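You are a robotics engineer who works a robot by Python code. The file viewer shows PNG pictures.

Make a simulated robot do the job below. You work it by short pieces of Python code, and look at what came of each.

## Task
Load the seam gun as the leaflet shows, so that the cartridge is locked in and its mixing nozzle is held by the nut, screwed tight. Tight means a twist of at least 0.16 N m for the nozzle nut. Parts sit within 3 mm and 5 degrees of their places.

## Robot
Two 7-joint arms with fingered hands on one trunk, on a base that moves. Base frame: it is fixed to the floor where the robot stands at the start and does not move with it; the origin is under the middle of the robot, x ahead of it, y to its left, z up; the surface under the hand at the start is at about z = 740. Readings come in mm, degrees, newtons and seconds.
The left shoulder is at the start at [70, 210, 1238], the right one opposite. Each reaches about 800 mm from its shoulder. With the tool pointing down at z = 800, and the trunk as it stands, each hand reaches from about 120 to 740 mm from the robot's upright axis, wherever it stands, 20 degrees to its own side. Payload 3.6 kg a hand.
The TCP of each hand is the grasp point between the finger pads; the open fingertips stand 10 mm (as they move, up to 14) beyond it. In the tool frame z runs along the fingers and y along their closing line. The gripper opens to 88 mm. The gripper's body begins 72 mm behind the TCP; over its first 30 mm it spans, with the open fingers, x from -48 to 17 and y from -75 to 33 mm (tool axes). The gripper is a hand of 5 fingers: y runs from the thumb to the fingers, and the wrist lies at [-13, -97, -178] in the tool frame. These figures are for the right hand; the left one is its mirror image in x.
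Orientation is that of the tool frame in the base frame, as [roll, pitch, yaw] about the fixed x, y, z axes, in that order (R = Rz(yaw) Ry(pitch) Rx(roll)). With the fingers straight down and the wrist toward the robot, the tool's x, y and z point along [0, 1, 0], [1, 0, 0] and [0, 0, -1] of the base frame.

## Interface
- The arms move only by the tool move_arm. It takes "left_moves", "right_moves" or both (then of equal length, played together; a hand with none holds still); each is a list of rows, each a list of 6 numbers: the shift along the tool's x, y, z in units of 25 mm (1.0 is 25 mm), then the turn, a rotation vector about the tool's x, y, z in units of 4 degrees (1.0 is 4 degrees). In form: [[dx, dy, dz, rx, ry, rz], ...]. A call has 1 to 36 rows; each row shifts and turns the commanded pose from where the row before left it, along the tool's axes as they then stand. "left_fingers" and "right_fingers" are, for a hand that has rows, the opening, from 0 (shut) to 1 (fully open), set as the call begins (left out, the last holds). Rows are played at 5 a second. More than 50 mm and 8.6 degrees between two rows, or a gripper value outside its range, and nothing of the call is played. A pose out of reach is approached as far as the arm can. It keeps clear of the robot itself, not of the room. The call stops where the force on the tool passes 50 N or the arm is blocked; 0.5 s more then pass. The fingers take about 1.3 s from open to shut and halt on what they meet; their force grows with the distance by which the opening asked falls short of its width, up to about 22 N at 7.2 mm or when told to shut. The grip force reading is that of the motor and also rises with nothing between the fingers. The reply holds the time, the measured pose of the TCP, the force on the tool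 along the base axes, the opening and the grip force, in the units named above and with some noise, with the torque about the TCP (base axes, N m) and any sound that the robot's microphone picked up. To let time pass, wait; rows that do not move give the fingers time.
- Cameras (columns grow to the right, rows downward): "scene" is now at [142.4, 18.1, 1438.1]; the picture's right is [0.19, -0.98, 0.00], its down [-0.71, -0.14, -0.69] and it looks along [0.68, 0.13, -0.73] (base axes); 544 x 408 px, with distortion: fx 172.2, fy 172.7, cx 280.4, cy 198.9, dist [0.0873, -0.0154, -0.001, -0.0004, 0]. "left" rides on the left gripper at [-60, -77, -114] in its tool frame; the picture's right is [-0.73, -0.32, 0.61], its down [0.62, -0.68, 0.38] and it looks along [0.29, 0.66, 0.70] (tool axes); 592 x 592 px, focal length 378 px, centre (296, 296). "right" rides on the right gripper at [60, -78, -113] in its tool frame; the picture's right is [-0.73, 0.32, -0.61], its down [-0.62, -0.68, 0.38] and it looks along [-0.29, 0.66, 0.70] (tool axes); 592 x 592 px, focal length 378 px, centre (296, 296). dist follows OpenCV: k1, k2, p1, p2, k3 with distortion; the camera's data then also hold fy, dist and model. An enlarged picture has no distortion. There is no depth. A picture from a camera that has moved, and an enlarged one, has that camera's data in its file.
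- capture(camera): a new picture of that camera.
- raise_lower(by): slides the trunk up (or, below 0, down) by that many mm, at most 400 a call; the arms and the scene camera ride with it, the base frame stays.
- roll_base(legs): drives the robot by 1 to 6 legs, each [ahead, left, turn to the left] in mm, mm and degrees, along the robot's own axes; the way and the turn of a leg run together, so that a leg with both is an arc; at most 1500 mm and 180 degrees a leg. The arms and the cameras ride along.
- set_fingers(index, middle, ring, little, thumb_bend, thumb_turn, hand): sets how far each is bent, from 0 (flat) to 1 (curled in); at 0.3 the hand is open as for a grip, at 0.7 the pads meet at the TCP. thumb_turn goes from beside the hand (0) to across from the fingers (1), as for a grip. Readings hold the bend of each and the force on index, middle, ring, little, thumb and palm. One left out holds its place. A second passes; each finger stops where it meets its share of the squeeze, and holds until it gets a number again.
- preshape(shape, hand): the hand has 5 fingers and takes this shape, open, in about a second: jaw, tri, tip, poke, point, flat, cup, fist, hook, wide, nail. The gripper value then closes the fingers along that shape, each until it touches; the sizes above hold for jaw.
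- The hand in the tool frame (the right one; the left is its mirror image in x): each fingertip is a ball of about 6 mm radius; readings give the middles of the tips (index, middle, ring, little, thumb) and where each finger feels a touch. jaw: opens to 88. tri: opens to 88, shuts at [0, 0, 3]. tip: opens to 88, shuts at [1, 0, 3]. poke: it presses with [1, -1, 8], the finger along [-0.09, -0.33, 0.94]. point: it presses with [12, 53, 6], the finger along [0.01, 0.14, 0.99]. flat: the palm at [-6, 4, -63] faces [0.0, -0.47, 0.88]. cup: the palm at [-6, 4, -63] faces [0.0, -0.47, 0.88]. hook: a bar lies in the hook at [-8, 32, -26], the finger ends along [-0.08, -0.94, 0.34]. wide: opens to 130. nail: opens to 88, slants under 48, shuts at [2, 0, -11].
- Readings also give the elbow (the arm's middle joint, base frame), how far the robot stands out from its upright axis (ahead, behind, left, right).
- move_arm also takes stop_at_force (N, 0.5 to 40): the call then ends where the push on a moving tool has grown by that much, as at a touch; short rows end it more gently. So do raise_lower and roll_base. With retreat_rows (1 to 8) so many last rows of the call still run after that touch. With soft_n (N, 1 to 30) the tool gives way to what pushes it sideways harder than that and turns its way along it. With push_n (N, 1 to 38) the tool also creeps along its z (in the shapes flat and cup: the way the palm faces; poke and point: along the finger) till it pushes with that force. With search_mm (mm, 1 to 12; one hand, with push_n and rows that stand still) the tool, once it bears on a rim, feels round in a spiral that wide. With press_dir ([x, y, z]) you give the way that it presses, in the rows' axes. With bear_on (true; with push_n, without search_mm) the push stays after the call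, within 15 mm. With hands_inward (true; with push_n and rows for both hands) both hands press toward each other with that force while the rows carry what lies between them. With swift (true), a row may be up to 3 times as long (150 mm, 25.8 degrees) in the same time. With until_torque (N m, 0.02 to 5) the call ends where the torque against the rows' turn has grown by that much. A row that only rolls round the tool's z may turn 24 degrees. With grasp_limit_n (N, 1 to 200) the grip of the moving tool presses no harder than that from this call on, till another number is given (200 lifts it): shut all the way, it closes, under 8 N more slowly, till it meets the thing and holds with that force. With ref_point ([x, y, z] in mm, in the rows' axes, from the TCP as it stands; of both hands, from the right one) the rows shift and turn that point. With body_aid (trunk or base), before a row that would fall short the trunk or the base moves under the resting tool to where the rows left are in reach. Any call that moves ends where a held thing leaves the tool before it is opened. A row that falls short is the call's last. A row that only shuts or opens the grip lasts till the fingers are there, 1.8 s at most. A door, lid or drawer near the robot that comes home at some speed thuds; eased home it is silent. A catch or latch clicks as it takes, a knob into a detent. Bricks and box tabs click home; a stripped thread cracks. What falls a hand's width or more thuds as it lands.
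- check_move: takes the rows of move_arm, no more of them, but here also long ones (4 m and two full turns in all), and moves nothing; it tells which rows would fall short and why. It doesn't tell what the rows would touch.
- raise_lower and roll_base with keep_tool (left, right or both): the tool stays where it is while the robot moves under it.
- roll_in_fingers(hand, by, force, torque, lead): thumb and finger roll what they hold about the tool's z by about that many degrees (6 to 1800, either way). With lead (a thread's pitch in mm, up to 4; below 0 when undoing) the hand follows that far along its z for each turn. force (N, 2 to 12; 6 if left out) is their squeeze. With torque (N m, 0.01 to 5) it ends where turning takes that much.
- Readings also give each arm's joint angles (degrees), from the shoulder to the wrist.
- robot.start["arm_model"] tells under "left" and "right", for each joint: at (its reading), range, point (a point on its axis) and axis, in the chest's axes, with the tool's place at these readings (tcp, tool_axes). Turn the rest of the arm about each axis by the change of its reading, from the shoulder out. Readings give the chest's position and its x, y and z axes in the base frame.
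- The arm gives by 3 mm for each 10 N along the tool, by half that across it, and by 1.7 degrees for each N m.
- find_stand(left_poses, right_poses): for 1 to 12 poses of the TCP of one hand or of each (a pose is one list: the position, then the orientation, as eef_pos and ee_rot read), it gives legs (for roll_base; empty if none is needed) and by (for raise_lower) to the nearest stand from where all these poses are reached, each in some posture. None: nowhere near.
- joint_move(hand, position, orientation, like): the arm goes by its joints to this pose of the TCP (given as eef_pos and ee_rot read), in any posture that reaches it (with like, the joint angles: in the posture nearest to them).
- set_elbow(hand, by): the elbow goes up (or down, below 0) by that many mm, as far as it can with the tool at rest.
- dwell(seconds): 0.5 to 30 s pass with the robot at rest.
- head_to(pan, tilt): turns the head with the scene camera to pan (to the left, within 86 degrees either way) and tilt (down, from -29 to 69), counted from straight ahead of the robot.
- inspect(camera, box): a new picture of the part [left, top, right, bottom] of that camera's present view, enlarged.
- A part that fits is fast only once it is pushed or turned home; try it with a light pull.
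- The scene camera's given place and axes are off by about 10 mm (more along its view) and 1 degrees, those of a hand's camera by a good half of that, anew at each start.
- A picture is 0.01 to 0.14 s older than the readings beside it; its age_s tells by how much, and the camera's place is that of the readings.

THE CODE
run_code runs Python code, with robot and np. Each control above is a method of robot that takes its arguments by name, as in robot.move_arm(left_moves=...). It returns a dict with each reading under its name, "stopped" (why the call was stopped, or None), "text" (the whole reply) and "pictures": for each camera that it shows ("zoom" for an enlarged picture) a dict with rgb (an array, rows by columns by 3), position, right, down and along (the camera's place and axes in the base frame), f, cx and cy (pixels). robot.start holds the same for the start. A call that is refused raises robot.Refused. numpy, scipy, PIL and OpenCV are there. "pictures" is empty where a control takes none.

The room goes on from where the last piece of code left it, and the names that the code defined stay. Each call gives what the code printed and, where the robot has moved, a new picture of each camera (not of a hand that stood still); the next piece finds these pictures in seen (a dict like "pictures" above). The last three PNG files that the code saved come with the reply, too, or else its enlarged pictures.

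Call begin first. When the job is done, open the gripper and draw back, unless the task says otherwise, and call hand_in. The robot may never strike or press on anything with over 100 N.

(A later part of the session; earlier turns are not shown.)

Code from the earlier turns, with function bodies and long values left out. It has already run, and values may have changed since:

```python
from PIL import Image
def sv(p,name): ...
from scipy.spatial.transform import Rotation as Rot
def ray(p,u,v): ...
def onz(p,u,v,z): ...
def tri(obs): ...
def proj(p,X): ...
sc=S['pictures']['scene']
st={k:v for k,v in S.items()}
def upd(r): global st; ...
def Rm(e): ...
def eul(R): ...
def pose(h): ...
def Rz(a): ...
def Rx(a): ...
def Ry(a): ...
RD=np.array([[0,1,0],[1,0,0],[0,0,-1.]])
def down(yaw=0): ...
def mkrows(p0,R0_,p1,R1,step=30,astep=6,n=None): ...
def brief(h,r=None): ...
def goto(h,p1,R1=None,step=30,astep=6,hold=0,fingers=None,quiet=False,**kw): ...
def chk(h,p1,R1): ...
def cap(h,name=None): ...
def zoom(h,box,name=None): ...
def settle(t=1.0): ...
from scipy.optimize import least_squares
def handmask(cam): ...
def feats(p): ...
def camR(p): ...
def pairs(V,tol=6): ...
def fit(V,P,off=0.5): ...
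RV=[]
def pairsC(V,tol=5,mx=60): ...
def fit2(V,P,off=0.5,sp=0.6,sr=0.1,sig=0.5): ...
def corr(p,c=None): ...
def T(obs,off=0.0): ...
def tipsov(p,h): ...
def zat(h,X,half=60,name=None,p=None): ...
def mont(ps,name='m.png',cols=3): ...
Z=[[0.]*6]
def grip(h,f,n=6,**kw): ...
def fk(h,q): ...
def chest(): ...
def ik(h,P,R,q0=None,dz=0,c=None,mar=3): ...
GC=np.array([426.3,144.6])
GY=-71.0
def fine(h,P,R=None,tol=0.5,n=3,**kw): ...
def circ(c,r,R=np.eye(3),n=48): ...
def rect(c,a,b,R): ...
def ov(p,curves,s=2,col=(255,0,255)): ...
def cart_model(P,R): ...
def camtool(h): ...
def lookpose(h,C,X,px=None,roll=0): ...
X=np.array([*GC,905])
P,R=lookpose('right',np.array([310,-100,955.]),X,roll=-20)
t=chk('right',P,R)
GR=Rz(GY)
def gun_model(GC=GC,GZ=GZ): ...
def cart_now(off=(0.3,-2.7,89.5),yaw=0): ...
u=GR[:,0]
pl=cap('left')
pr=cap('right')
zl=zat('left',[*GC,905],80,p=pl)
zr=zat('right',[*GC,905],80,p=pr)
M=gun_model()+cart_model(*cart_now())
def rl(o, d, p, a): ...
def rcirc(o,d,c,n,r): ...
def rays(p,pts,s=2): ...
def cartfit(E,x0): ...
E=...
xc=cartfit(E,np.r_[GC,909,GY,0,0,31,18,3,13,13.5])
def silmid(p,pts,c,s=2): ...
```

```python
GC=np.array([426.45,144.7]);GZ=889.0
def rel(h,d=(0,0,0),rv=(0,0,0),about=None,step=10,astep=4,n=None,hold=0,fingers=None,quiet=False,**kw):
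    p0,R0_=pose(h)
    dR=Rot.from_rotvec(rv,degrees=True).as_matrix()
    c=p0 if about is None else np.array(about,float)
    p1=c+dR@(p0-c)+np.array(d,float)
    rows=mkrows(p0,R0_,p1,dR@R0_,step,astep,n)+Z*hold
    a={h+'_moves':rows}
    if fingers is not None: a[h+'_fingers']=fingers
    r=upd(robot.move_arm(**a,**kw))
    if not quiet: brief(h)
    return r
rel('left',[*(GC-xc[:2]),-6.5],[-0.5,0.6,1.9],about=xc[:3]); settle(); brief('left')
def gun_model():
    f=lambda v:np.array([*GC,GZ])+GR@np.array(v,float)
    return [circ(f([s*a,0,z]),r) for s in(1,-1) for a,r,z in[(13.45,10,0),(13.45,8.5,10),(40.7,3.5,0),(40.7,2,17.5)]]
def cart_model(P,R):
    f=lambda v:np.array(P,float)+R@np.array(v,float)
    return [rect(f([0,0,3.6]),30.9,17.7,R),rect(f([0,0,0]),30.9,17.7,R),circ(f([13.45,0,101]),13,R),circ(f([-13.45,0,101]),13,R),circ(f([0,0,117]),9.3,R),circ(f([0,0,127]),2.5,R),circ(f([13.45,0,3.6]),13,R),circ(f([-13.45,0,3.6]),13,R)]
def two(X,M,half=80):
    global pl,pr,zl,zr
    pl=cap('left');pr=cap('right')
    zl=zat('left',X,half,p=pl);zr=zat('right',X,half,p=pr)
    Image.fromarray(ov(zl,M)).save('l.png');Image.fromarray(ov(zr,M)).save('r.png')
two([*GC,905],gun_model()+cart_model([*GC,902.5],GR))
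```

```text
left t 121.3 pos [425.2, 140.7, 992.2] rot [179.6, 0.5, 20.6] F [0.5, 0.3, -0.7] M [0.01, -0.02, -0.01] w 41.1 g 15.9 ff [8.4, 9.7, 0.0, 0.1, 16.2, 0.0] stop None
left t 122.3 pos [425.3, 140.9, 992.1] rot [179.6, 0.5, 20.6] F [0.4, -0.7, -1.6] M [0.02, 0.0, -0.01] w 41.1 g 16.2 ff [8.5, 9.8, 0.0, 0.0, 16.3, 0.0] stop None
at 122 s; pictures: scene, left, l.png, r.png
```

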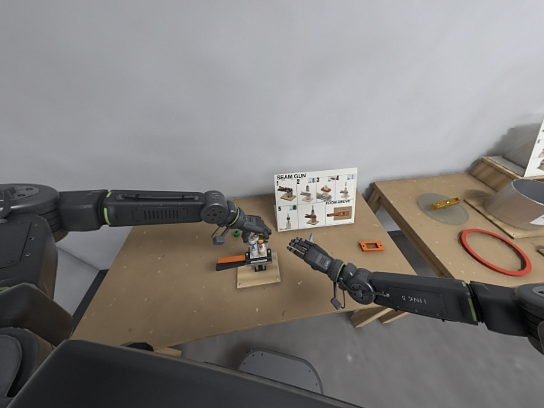

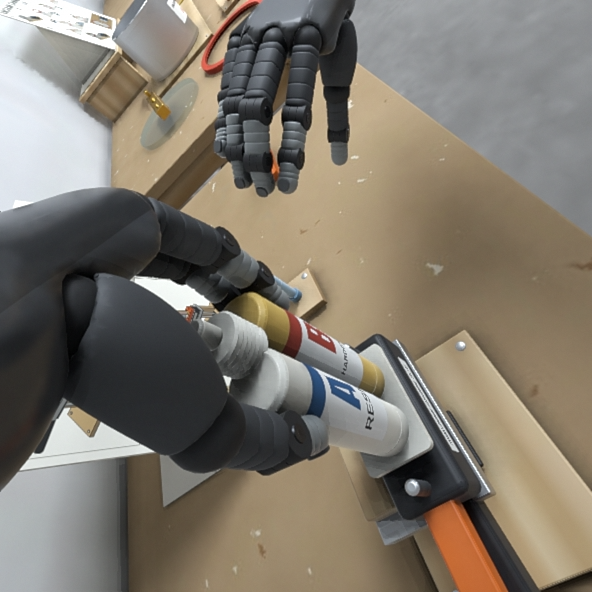

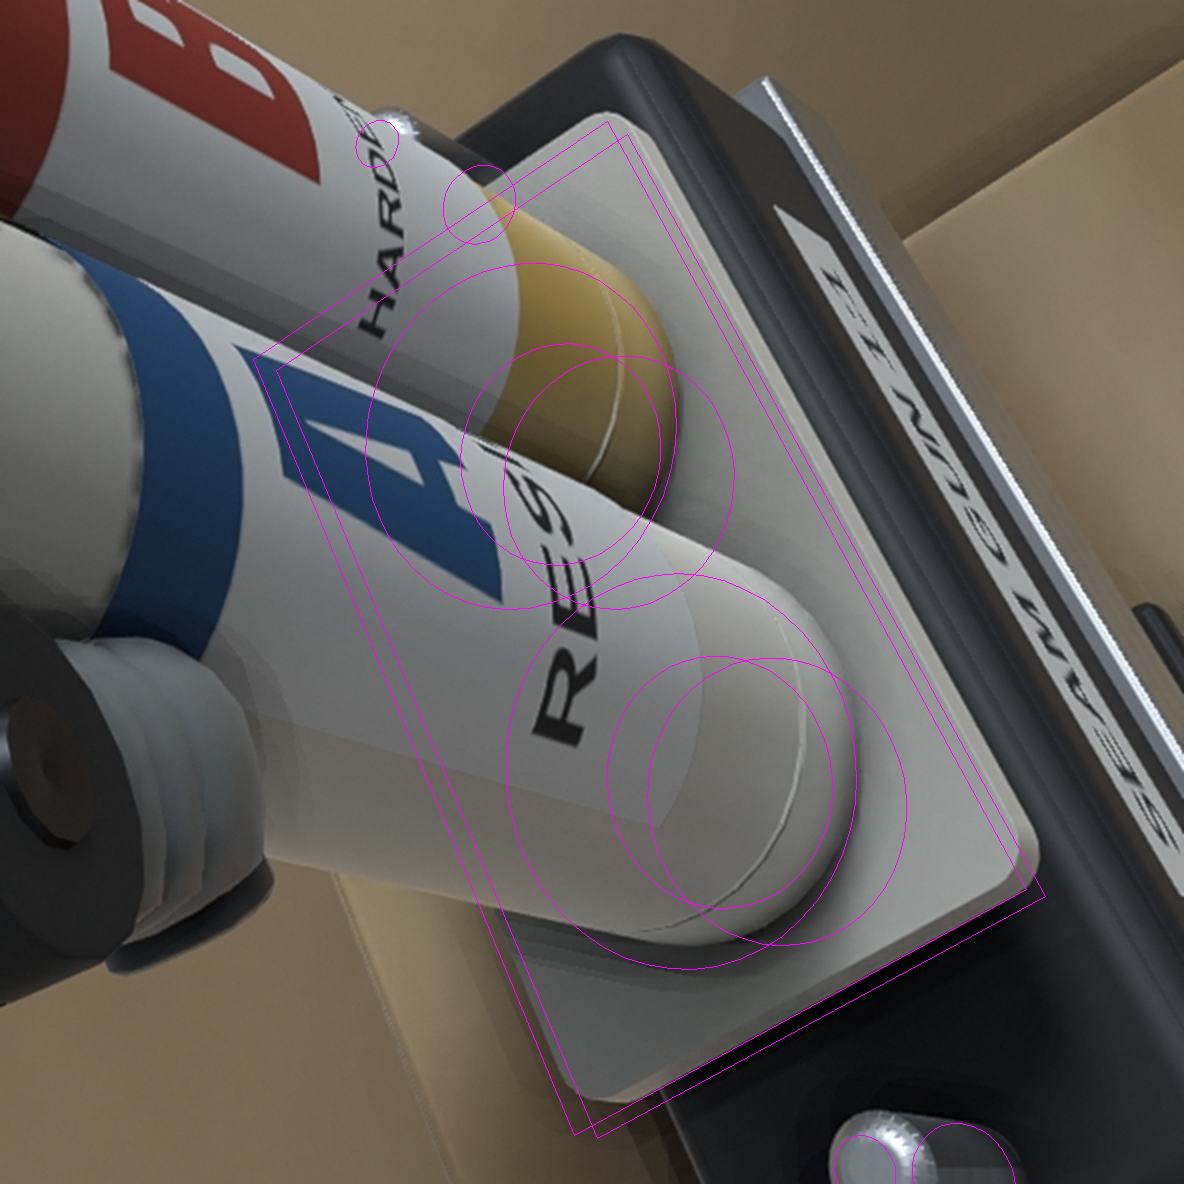

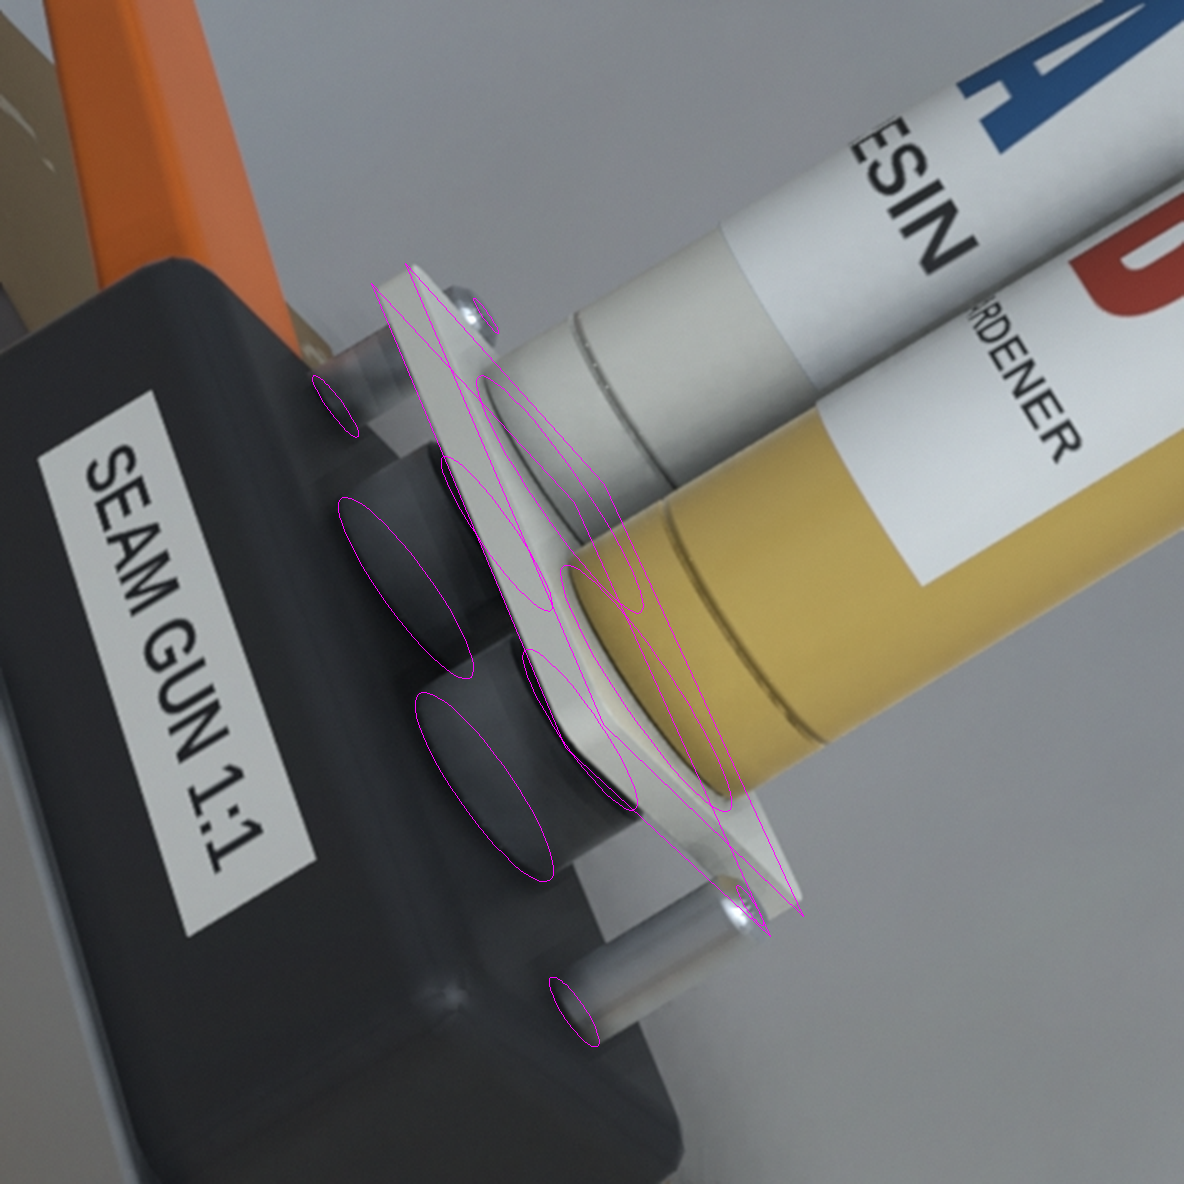

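```python
rel('left',[*(-0.9*u[:2]),0])
for i in range(4):
    r=rel('left',[0,0,-3.6],n=3,hold=2,stop_at_force=5)
    if r['stopped']: break
settle(); brief('left')
two([*GC,900],gun_model()+cart_model([*GC,889],GR))
```

```text
left t 122.8 pos [425.4, 142.0, 992.3] rot [179.6, 0.6, 20.6] F [-0.6, 0.7, -0.8] M [0.01, 0.0, -0.04] w 41.1 g 16.5 ff [8.5, 9.8, 0.0, 0.0, 16.2, 0.0] stop None
left t 123.9 pos [425.4, 142.0, 987.0] rot [179.6, 0.6, 20.6] F [0.0, -0.5, -0.3] M [-0.01, 0.01, 0.03] w 41.1 g 15.9 ff [8.5, 9.8, 0.0, 0.1, 16.1, 0.0] stop None
left t 125.1 pos [427.0, 141.8, 985.3] rot [179.6, 0.6, 20.6] F [0.1, 0.3, -1.4] M [-0.01, -0.04, -0.01] w 41.1 g 16.0 ff [8.5, 9.8, 0.0, 0.0, 16.2, 0.0] stop None
left t 126.3 pos [424.7, 142.3, 982.3] rot [179.5, 0.6, 20.6] F [0.7, 0.2, -0.6] M [-0.05, 0.02, 0.0] w 41.1 g 16.4 ff [8.4, 9.9, 0.0, 0.0, 16.0, 0.0] stop None
left t 127.5 pos [426.0, 141.8, 978.9] rot [179.6, 0.6, 20.6] F [0.3, -0.2, -1.2] M [0.01, 0.0, 0.01] w 41.1 g 15.9 ff [8.5, 10.0, 0.0, 0.0, 16.2, 0.0] stop None
left t 128.5 pos [426.0, 141.8, 979.0] rot [179.6, 0.6, 20.6] F [-0.2, 0.9, -0.5] M [-0.01, -0.01, 0.0] w 41.9 g 16.4 ff [8.9, 9.2, 0.0, 0.0, 15.4, 0.0] stop None
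at 129 s; pictures: scene, left, l.png, r.png
```

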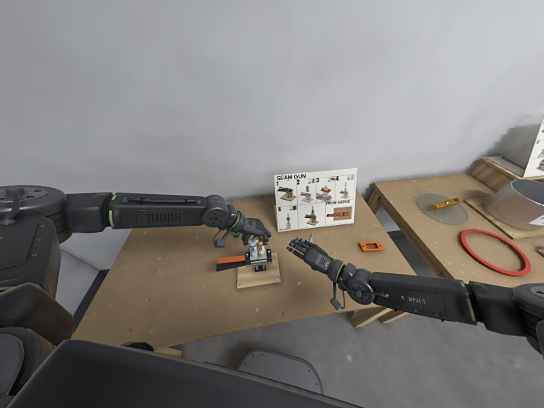

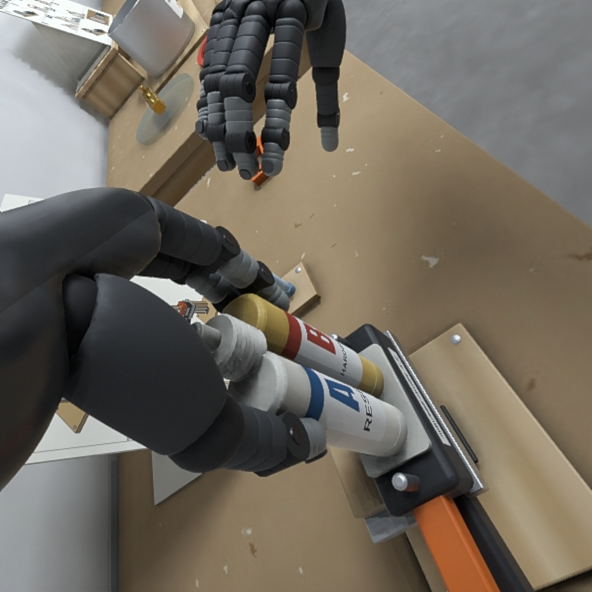

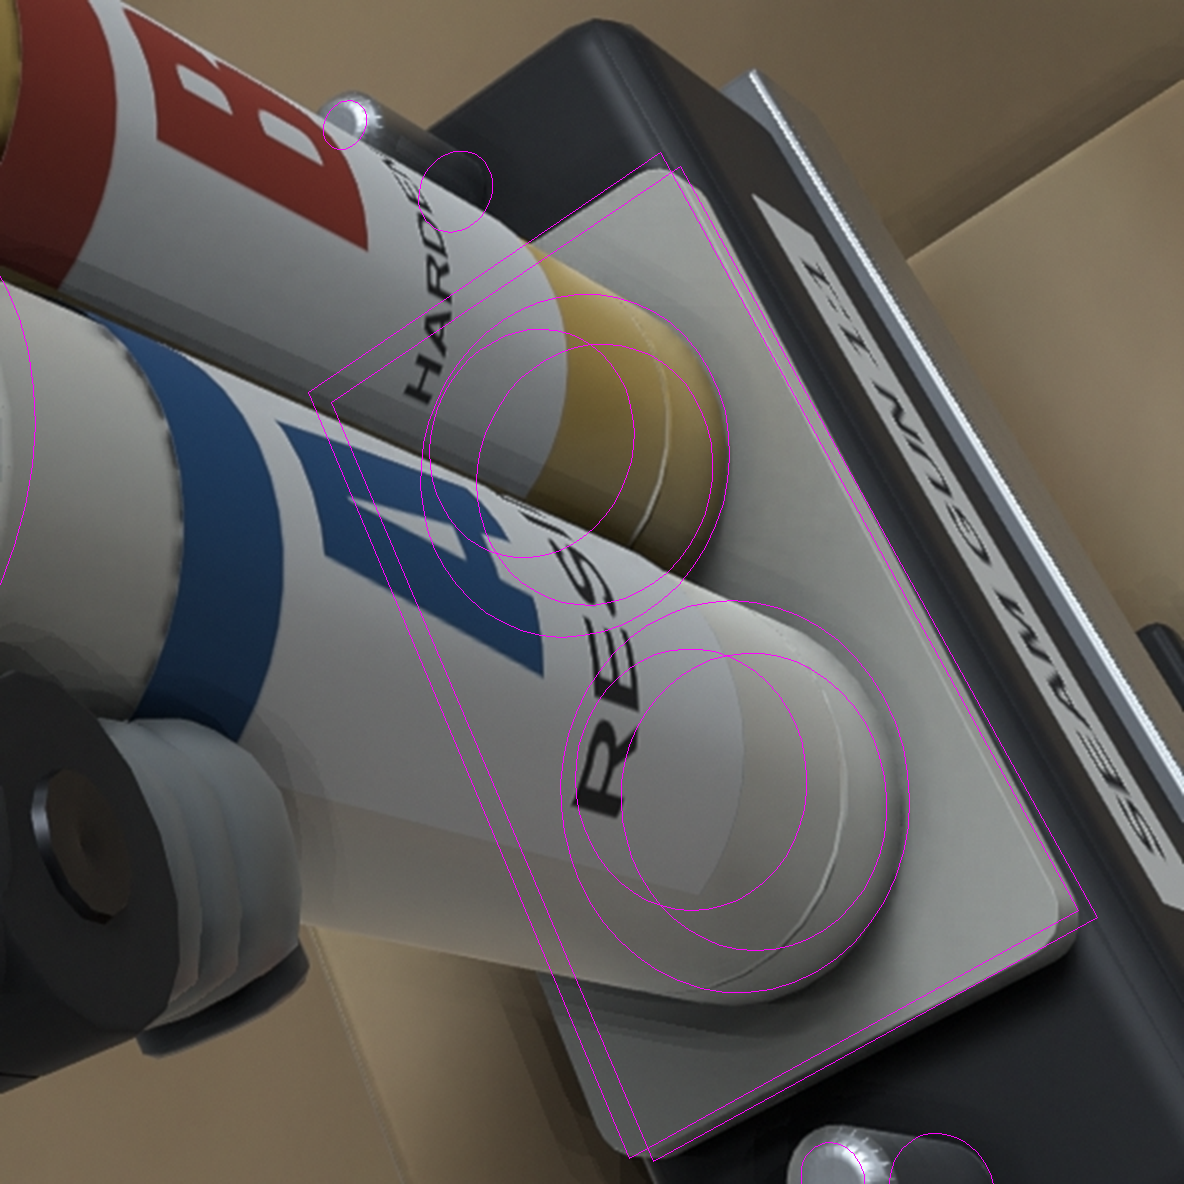

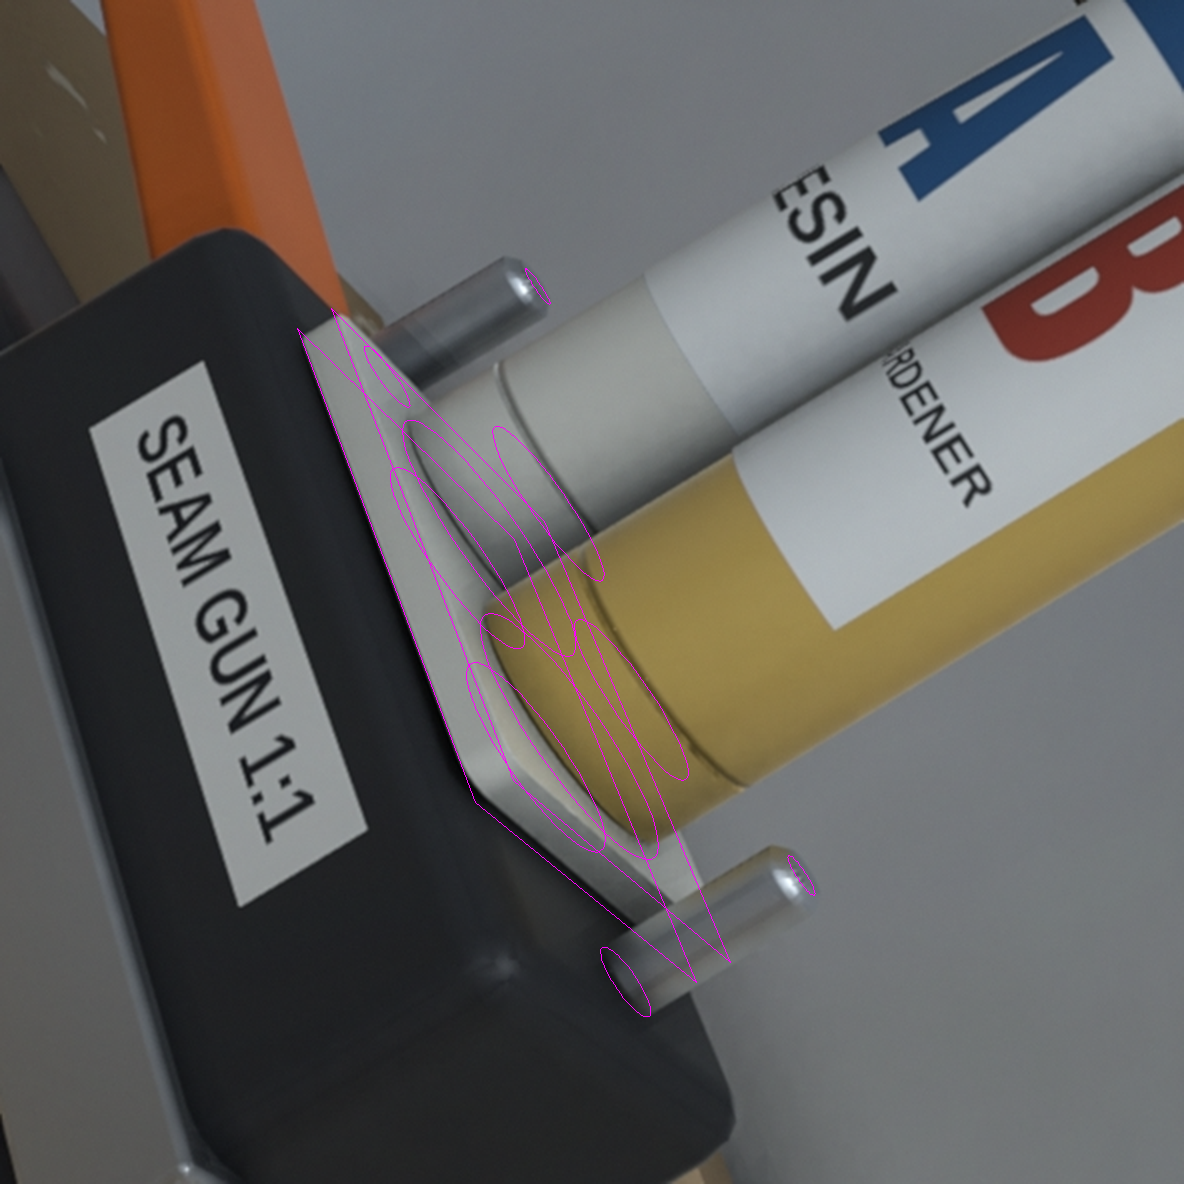

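```python
r=rel('left',[0,0,-3],n=6,hold=2,stop_at_force=6)
settle(0.5);brief('left')
r=grip('left',0.6,4);brief('left')
r=grip('left',0.95,4);brief('left')
rel('left',[0,0,75],step=12); settle()
two([*GC,955],gun_model()+cart_model([*GC,889],GR),half=130)
```

```text
left t 130.5 pos [425.6, 141.9, 977.1] rot [179.7, 0.6, 20.7] F [0.6, -0.2, 0.3] M [0.07, -0.01, -0.04] w 42.2 g 16.0 ff [9.1, 9.6, 0.1, 0.0, 16.3, 0.1] stop stopped in row 8 (left hand): the force on the tool changed by as much as was asked; the commanded pose now lies on the row's line, as far along as the tool got
left t 131.0 pos [425.6, 142.0, 977.2] rot [179.7, 0.6, 20.7] F [0.4, 0.2, 0.9] M [0.05, 0.0, -0.01] w 42.1 g 15.8 ff [8.9, 8.7, 0.1, 0.0, 15.2, 0.1] stop None
left t 132.8 pos [425.5, 142.0, 977.0] rot [179.5, 0.6, 20.6] F [-0.5, -0.3, -0.6] M [0.01, 0.0, -0.04] w 54.1 g 0.0 ff [0.0, 0.1, 0.1, 0.0, 0.2, 0.0] stop None
left t 134.5 pos [425.5, 141.9, 977.0] rot [179.5, 0.6, 20.6] F [0.4, -0.5, 0.0] M [-0.01, 0.03, 0.0] w 80.5 g 0.1 ff [0.0, 0.0, 0.0, 0.0, 0.0, 0.2] stop None
left t 136.5 pos [425.8, 141.9, 1052.9] rot [179.5, 0.6, 20.6] F [-0.2, 0.6, 0.6] M [-0.04, 0.02, 0.02] w 80.5 g 0.0 ff [0.1, 0.0, 0.0, 0.1, 0.0, 0.0] stop None
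at 138 s; pictures: scene, left, l.png, r.png
```

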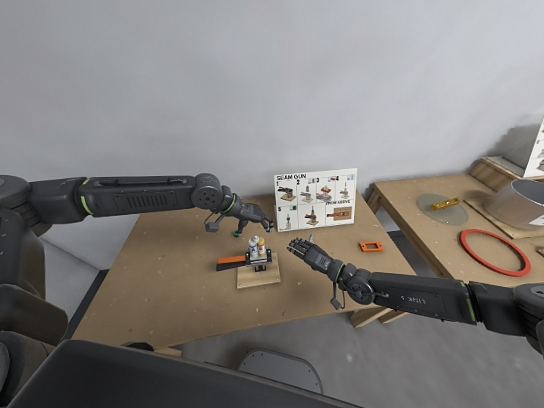

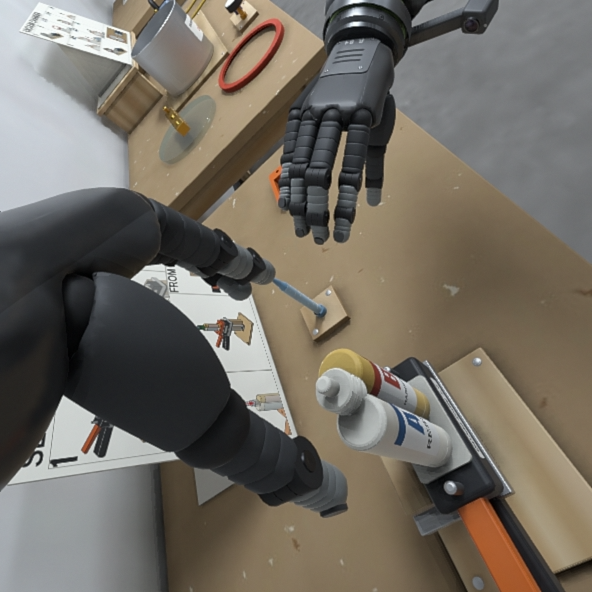

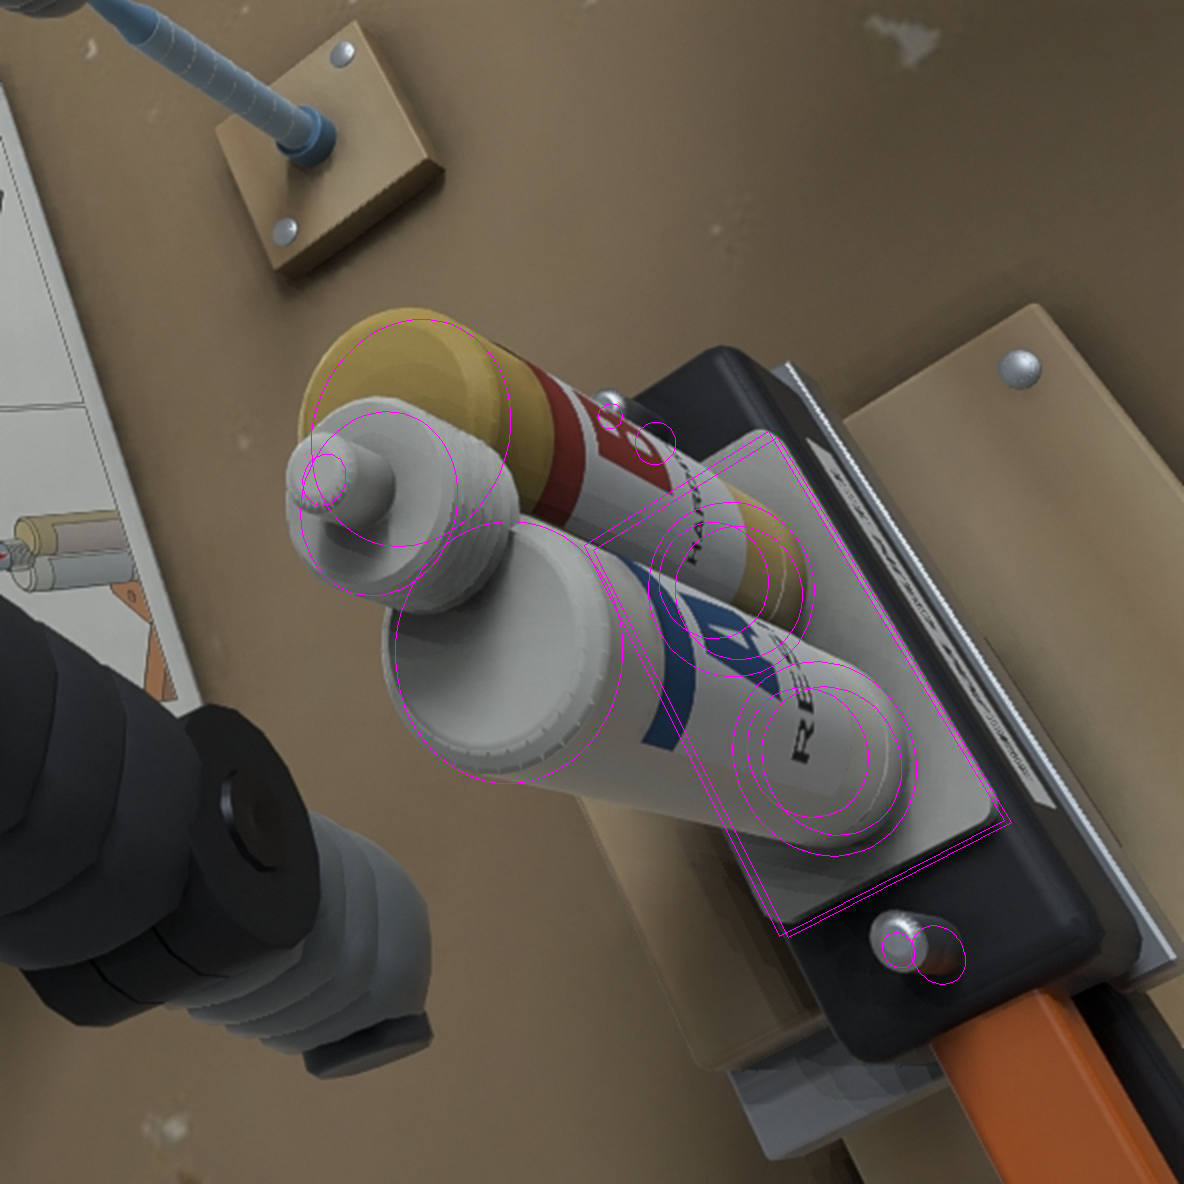

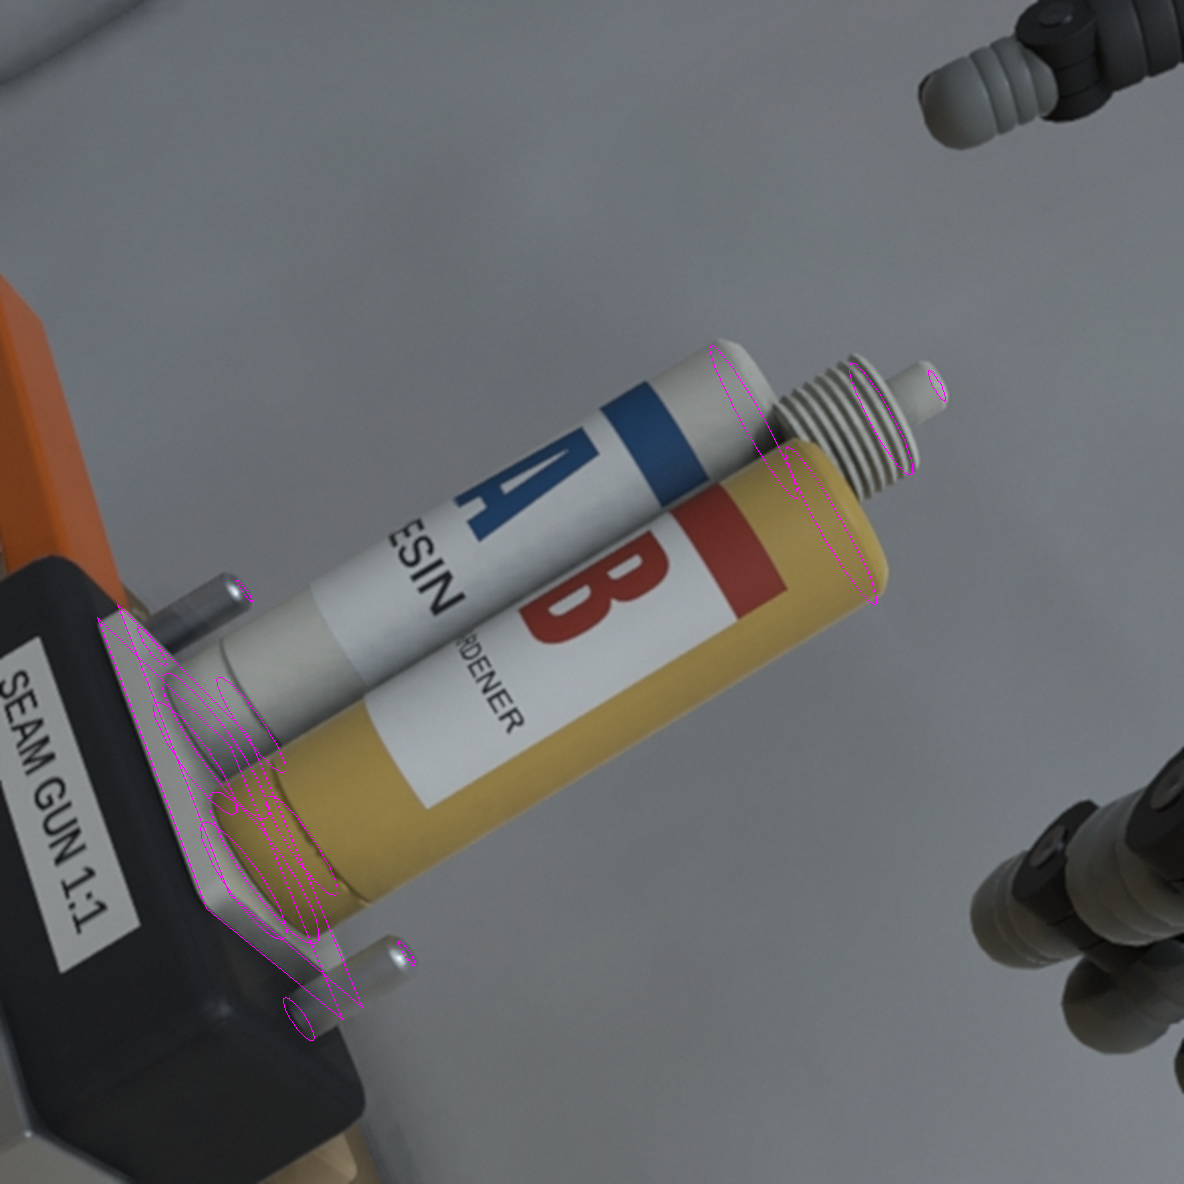

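```python
goto('left',[400,330,1100],down(-60))
goto('right',[450,-150,960],Rz(30)@Ry(-20)@RD)
PZ=[];PV=[]
for pos,R in [([520,-290,860],down(0)),([560,-360,850],down(50))]:
    t=chk('right',pos,R); print(t.split('\n')[0])
    if 'every' in t:
        r=goto('right',pos,R); settle()
        p=cap('right');PV.append(p); PZ.append(zat('right',[600,-285,748],95,p=p))
mont(PV+PZ,cols=2)
```

```text
left t 139.6 pos [399.9, 330.9, 1099.6] rot [-179.9, 0.1, 30.0] F [0.2, 0.6, 0.5] M [-0.02, 0.03, 0.01] w 80.5 g 0.0 ff [0.0, 0.1, 0.0, 0.0, 0.0, 0.0] stop None
right t 141.9 pos [448.7, -150.3, 959.3] rot [159.9, -0.2, 120.0] F [-0.6, -0.7, 0.3] M [0.0, 0.0, 0.03] w 87.8 g 0.0 ff [0.0, 0.0, 0.1, 0.0, 0.0, 0.0] stop None
every row is in reach
right t 143.9 pos [519.8, -289.9, 859.7] rot [179.9, -0.1, 90.1] F [0.0, -1.0, 0.4] M [0.0, 0.02, -0.03] w 87.8 g 0.1 ff [0.0, 0.0, 0.0, 0.0, 0.1, 0.0] stop None
every row is in reach
right t 147.5 pos [559.8, -361.7, 851.7] rot [-179.6, 0.2, 139.7] F [0.1, -0.4, 0.9] M [0.0, 0.0, -0.05] w 87.8 g 0.1 ff [0.0, 0.0, 0.1, 0.0, 0.0, 0.0] stop None
at 149 s; pictures: scene, right, left, m.png
```

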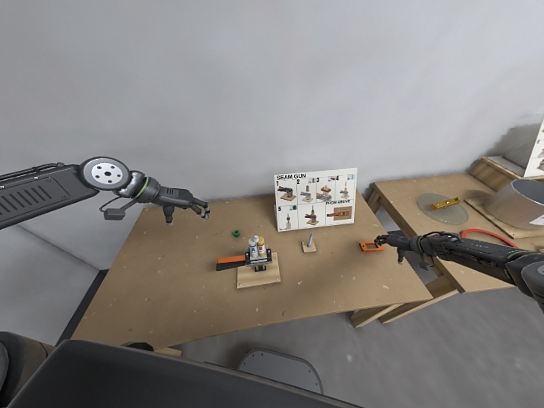

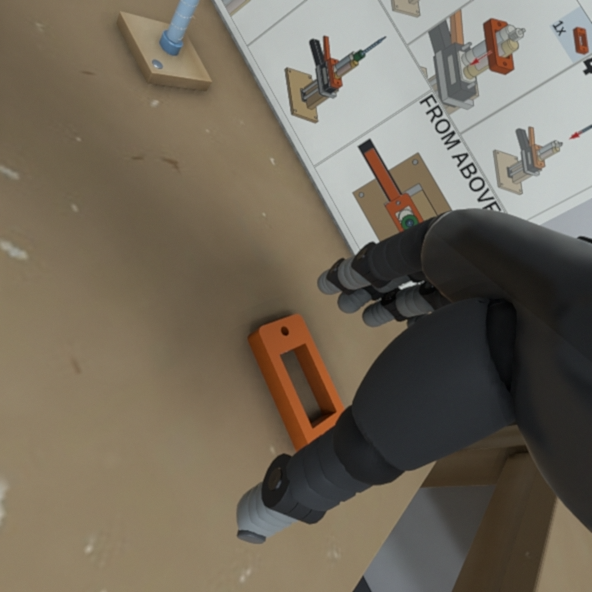

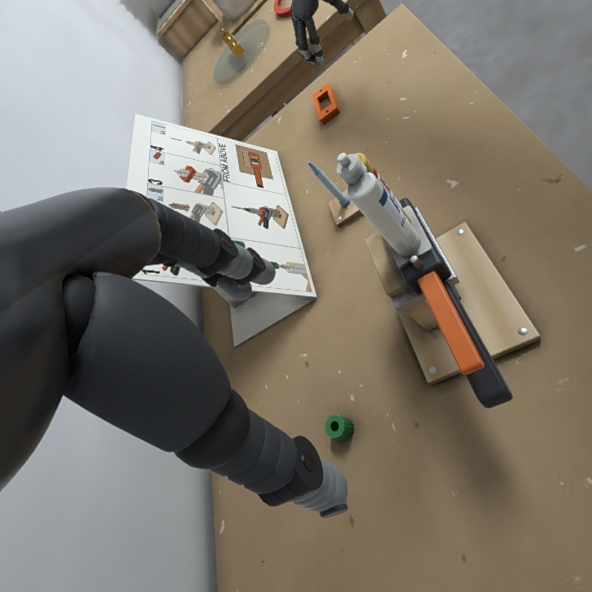

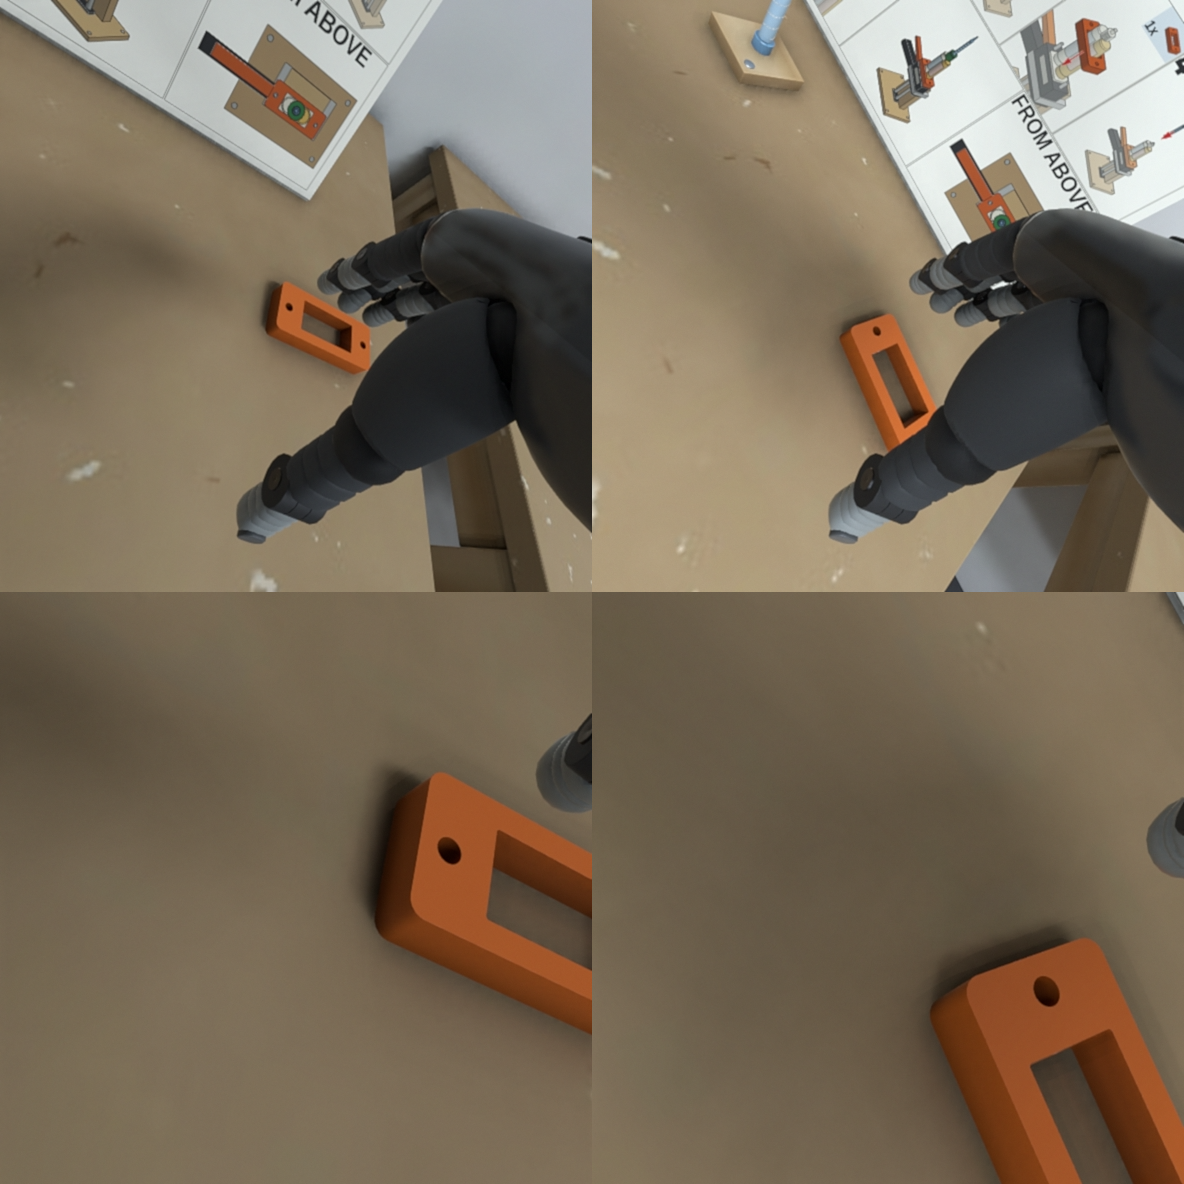

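```python
h1=T([(PZ[0],449,258),(PZ[1],454,399),(RV[0],272.5,339)]);print('hole1',h1)
h2=T([(PV[0],363,345),(RV[0],329.5,377.5),(RV[5],1602-1184,1120-592)]);print('hole2',h2)
print('win1',T([(PZ[0],498,238),(PZ[1],519,438)]),T([(PZ[0],487,324),(PZ[1],439,474)]))
zt=h1[0][2]
print(onz(corr(PV[0]),363,345,zt),onz(corr(RV[0]),329.5,377.5,zt),onz(corr(RV[0]),272.5,339,zt))
for nm,z,pts in [('a',PZ[0],[(428,195),(412,300),(425,328),(590,412),(455,184),(590,258)]),('b',PZ[1],[(385,381),(485,347),(378,405),(455,590),(512,358),(590,505)])]:
    print(nm,[onz(corr(z),*p,zt)[:2] for p in pts])
print([onz(corr(PZ[0]),*p,739.7)[:2] for p in [(385,347),(590,441)]])
def plate_model(P,R,a=52,b=22,t=18):
    f=lambda v:np.array(P,float)+R@np.array(v,float)
    return [rect(f([0,0,0]),a,b,R),rect(f([0,0,t]),a,b,R),rect(f([0,0,t]),27.5,14,R),rect(f([0,0,0]),27.5,14,R),circ(f([40.7,0,t]),3.5,R),circ(f([-40.7,0,t]),3.5,R)]
```

```text
hole1 (array([ 632.84, -312.29,  754.63]), [0.26, 0.5, 0.42])
hole2 (array([ 655.7 , -393.03,  753.51]), [0.37, 0.64, 0.91])
win1 (array([ 649.79, -322.57,  754.17]), [0.18, 0.18]) (array([ 624.19, -329.37,  753.89]), [0.43, 0.43])
[ 654.23 -391.71  754.63] [ 653.92 -392.29  754.63] [ 633.27 -312.6   754.63]
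a [array([ 645.08, -299.46]), array([ 614.95, -308.01]), array([ 610.75, -314.17]), array([ 623.16, -366.47]), array([ 654.45, -304.76]), array([ 667.01, -350.99])]
b [array([ 613.84, -307.48]), array([ 645.45, -299.49]), array([ 610.6, -313. ]), array([ 620.45, -355.1 ]), array([ 653.27, -302.42]), array([ 666.61, -340.71])]
[array([ 609.95, -312.81]), array([ 627.72, -379.28])]
at 149 s; pictures: none, as the robot has not moved
```

```python
PC=np.array([643.6,-352.2]);PYaw=-75.1
up=Rz(PYaw)[:2,0]
Rg=down(PYaw+90)@Ry(20);Pg=np.array([*(PC+35*up),752.5])
Rp=down(GY+90)@Ry(20)
print(chest()[0])
for dz in (0,-60,-120,-180):
    print(dz,*[ (np.round(q),round(e,1)) for q,e in [ik('right',Pg,Rg,dz=dz)]])
for dz in (0,60,-60):
    print(dz,*[ (np.round(q),round(e,1)) for q,e in [ik('right',[*(GC+35*u[:2]),z],Rp,dz=dz) for z in (905,980,1045)]],sep='\n  ')
print(robot.find_stand(right_poses=[[*map(float,Pg),*map(float,eul(Rg))]])['text'])
```

```text
[   3.5   -0.2 1315.3]
0 (array([  52.,   25., -113.,   11.,    6.,   27.,  105.]), 74.9)
-60 (array([  58.,   27., -125.,   11.,   12.,   35.,  111.]), 48.4)
-120 (array([  65.,   28., -135.,   11.,   16.,   43.,  116.]), 26.8)
-180 (array([  71.,   29., -138.,   11.,   13.,   51.,  122.]), 9.7)
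0
  (array([  71.,   12., -115.,   95.,   21.,  -45.,  108.]), 0.0)
  (array([  84.,   13., -116.,  105.,   31.,  -48.,  111.]), 0.0)
  (array([  97.,   12., -118.,  111.,   40.,  -47.,  114.]), 0.0)
60
  (array([  60.,   10., -112.,   84.,   15.,  -40.,  105.]), 0.0)
  (array([  73.,   12., -115.,   97.,   23.,  -46.,  109.]), 0.0)
  (array([  85.,   13., -116.,  105.,   31.,  -48.,  111.]), 0.0)
-60
  (array([  82.,   12., -117.,  103.,   28.,  -47.,  111.]), 0.0)
  (array([  96.,   12., -118.,  110.,   39.,  -47.,  114.]), 0.0)
  (array([ 110.,   11., -119.,  114.,   51.,  -43.,  114.]), 0.0)
legs: [[150.0, -75.0, 0.0]]
by: -200.0
at 149 s; pictures: scene
```

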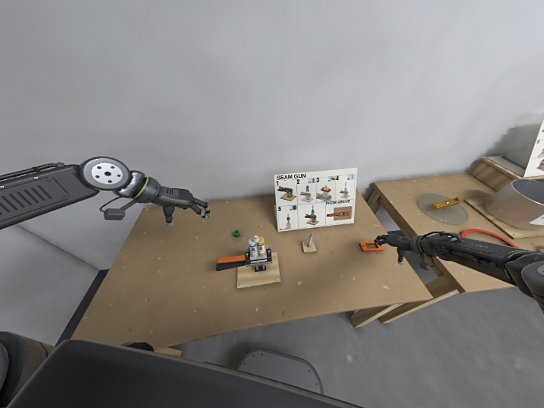

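```python
for uv in [(50,347),(160,342),(280,317),(445,293),(135,198),(375,185)]: print(uv,onz(sc,*uv,740))
print('base front',onz(sc,270,348,250),onz(sc,270,348,150),'leg',onz(sc,358,322,0),onz(sc,392,318,0))
print(st['stands out'],st['robot x, y, heading'])
cp,cR=chest()
for dx,dy,dz in [(60,-60,-160),(80,-80,-140),(50,-100,-180),(0,0,-280),(0,-120,-220),(100,-60,-120)]:
    q,e=ik('right',Pg,Rg,c=(cp+[dx,dy,dz],cR)); print(dx,dy,dz,np.round(q),round(e,1),'elbow',cp+[dx,dy,dz]+fk('right',q)[2][3])
upd(robot.head_to(pan=0,tilt=69)); s1=cap('scene','s.png')
```

```text
(50, 347) [ 85.4  686.41 740.  ]
(160, 342) [142.86 386.48 740.  ]
(280, 317) [263.21  42.7  740.  ]
(445, 293) [ 456.3  -510.33  740.  ]
(135, 198) [650.57 907.61 740.  ]
(375, 185) [1009.57 -382.06  740.  ]
base front [215.56  85.75 250.  ] [221.72  91.45 150.  ] leg [ 471.78 -445.96    0.  ] [ 544.31 -668.39    0.  ]
[627.0, 267.0, 580.0, 502.0] [-1.2, 0.4, -0.2]
60 -60 -160 [  86.   43. -143.   59.   16.   25.  111.] 0.0 elbow [ 365.96 -466.4  1117.36]
80 -80 -140 [  84.   44. -141.   65.   19.   18.  106.] 0.0 elbow [ 379.69 -492.43 1131.03]
50 -100 -180 [  91.   41. -144.   65.   13.   19.  117.] 0.0 elbow [ 365.22 -497.62 1116.51]
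0 0 -280 [  93.   39. -144.   36.    4.   48.  129.] 0.0 elbow [ 321.15 -390.18 1023.69]
0 -120 -220 [  92.   33. -144.   54.    6.   26.  131.] 0.0 elbow [ 337.86 -484.12 1083.74]
100 -60 -120 [  80.   48. -137.   65.   18.   20.  102.] 0.0 elbow [ 385.01 -484.37 1136.  ]
at 150 s; pictures: scene, s.png
```

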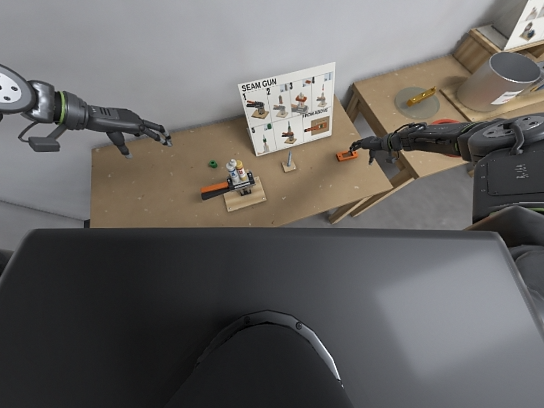

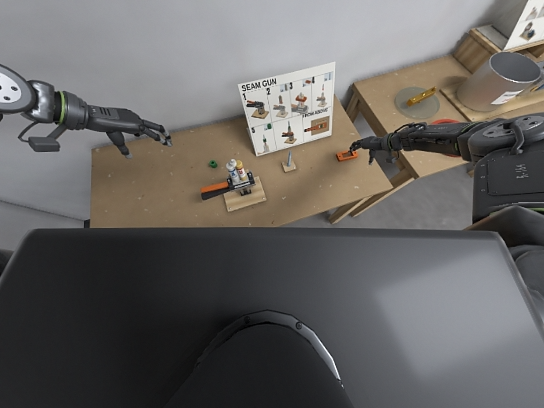

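```python
upd(robot.head_to(pan=0,tilt=46))
q,e=ik('right',Pg,Rg,c=(cp+[50,-130,-170],cR)); print(np.round(q),e)
for P in ([380,540,1150],):
    print(chk('left',P,down(-20)).split('\n')[0])
goto('left',[380,540,1150],down(-20))
goto('right',[530,-260,1040],Rg)
r=upd(robot.roll_base(legs=[[50,-130,0]])); print(r['stopped'],r['robot x, y, heading']); brief('left');brief('right')
r=upd(robot.raise_lower(by=-170)); print(r['stopped'],r['chest position']); brief('left');brief('right')
```

```text
[  90.   38. -144.   67.   17.   15.  115.] 0.001100266910773955
every row is in reach
left t 153.3 pos [379.8, 540.6, 1151.3] rot [180.0, 0.3, 70.0] F [-0.7, 0.3, -0.6] M [-0.02, -0.01, -0.01] w 80.5 g 0.0 ff [0.0, 0.0, 0.0, 0.1, 0.0, 0.0] stop None
right t 155.5 pos [533.0, -270.9, 1027.8] rot [179.6, -18.9, 107.8] F [0.7, -0.5, 0.1] M [-0.02, 0.01, 0.01] w 87.8 g 0.1 ff [0.0, 0.0, 0.0, 0.0, 0.0, 0.1] stop None
None [48.8, -131.8, -0.1]
left t 157.7 pos [429.4, 411.5, 1151.0] rot [179.8, 0.2, 70.0] F [0.8, -0.5, 0.1] M [0.03, -0.02, 0.01] w 80.5 g 0.0 ff [0.1, 0.0, 0.0, 0.0, 0.0, 0.0] stop None
right t 157.7 pos [581.3, -400.2, 1026.7] rot [179.5, -18.9, 107.8] F [0.3, 0.2, 1.2] M [-0.01, 0.01, -0.02] w 87.8 g 0.0 ff [0.0, 0.0, 0.1, 0.0, 0.0, 0.0] stop None
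None [51.1, -127.9, 1144.8]
left t 160.6 pos [428.5, 410.9, 982.0] rot [179.8, 0.2, 70.0] F [0.0, -0.2, -0.9] M [-0.02, -0.02, 0.03] w 80.5 g 0.0 ff [0.1, 0.0, 0.0, 0.1, 0.0, 0.1] stop None
right t 160.6 pos [581.7, -400.4, 856.9] rot [179.5, -18.9, 107.7] F [0.0, 0.3, 0.0] M [-0.02, -0.03, -0.03] w 87.8 g 0.1 ff [0.0, 0.0, 0.0, 0.0, 0.0, 0.0] stop None
at 161 s; pictures: scene, right, left
```

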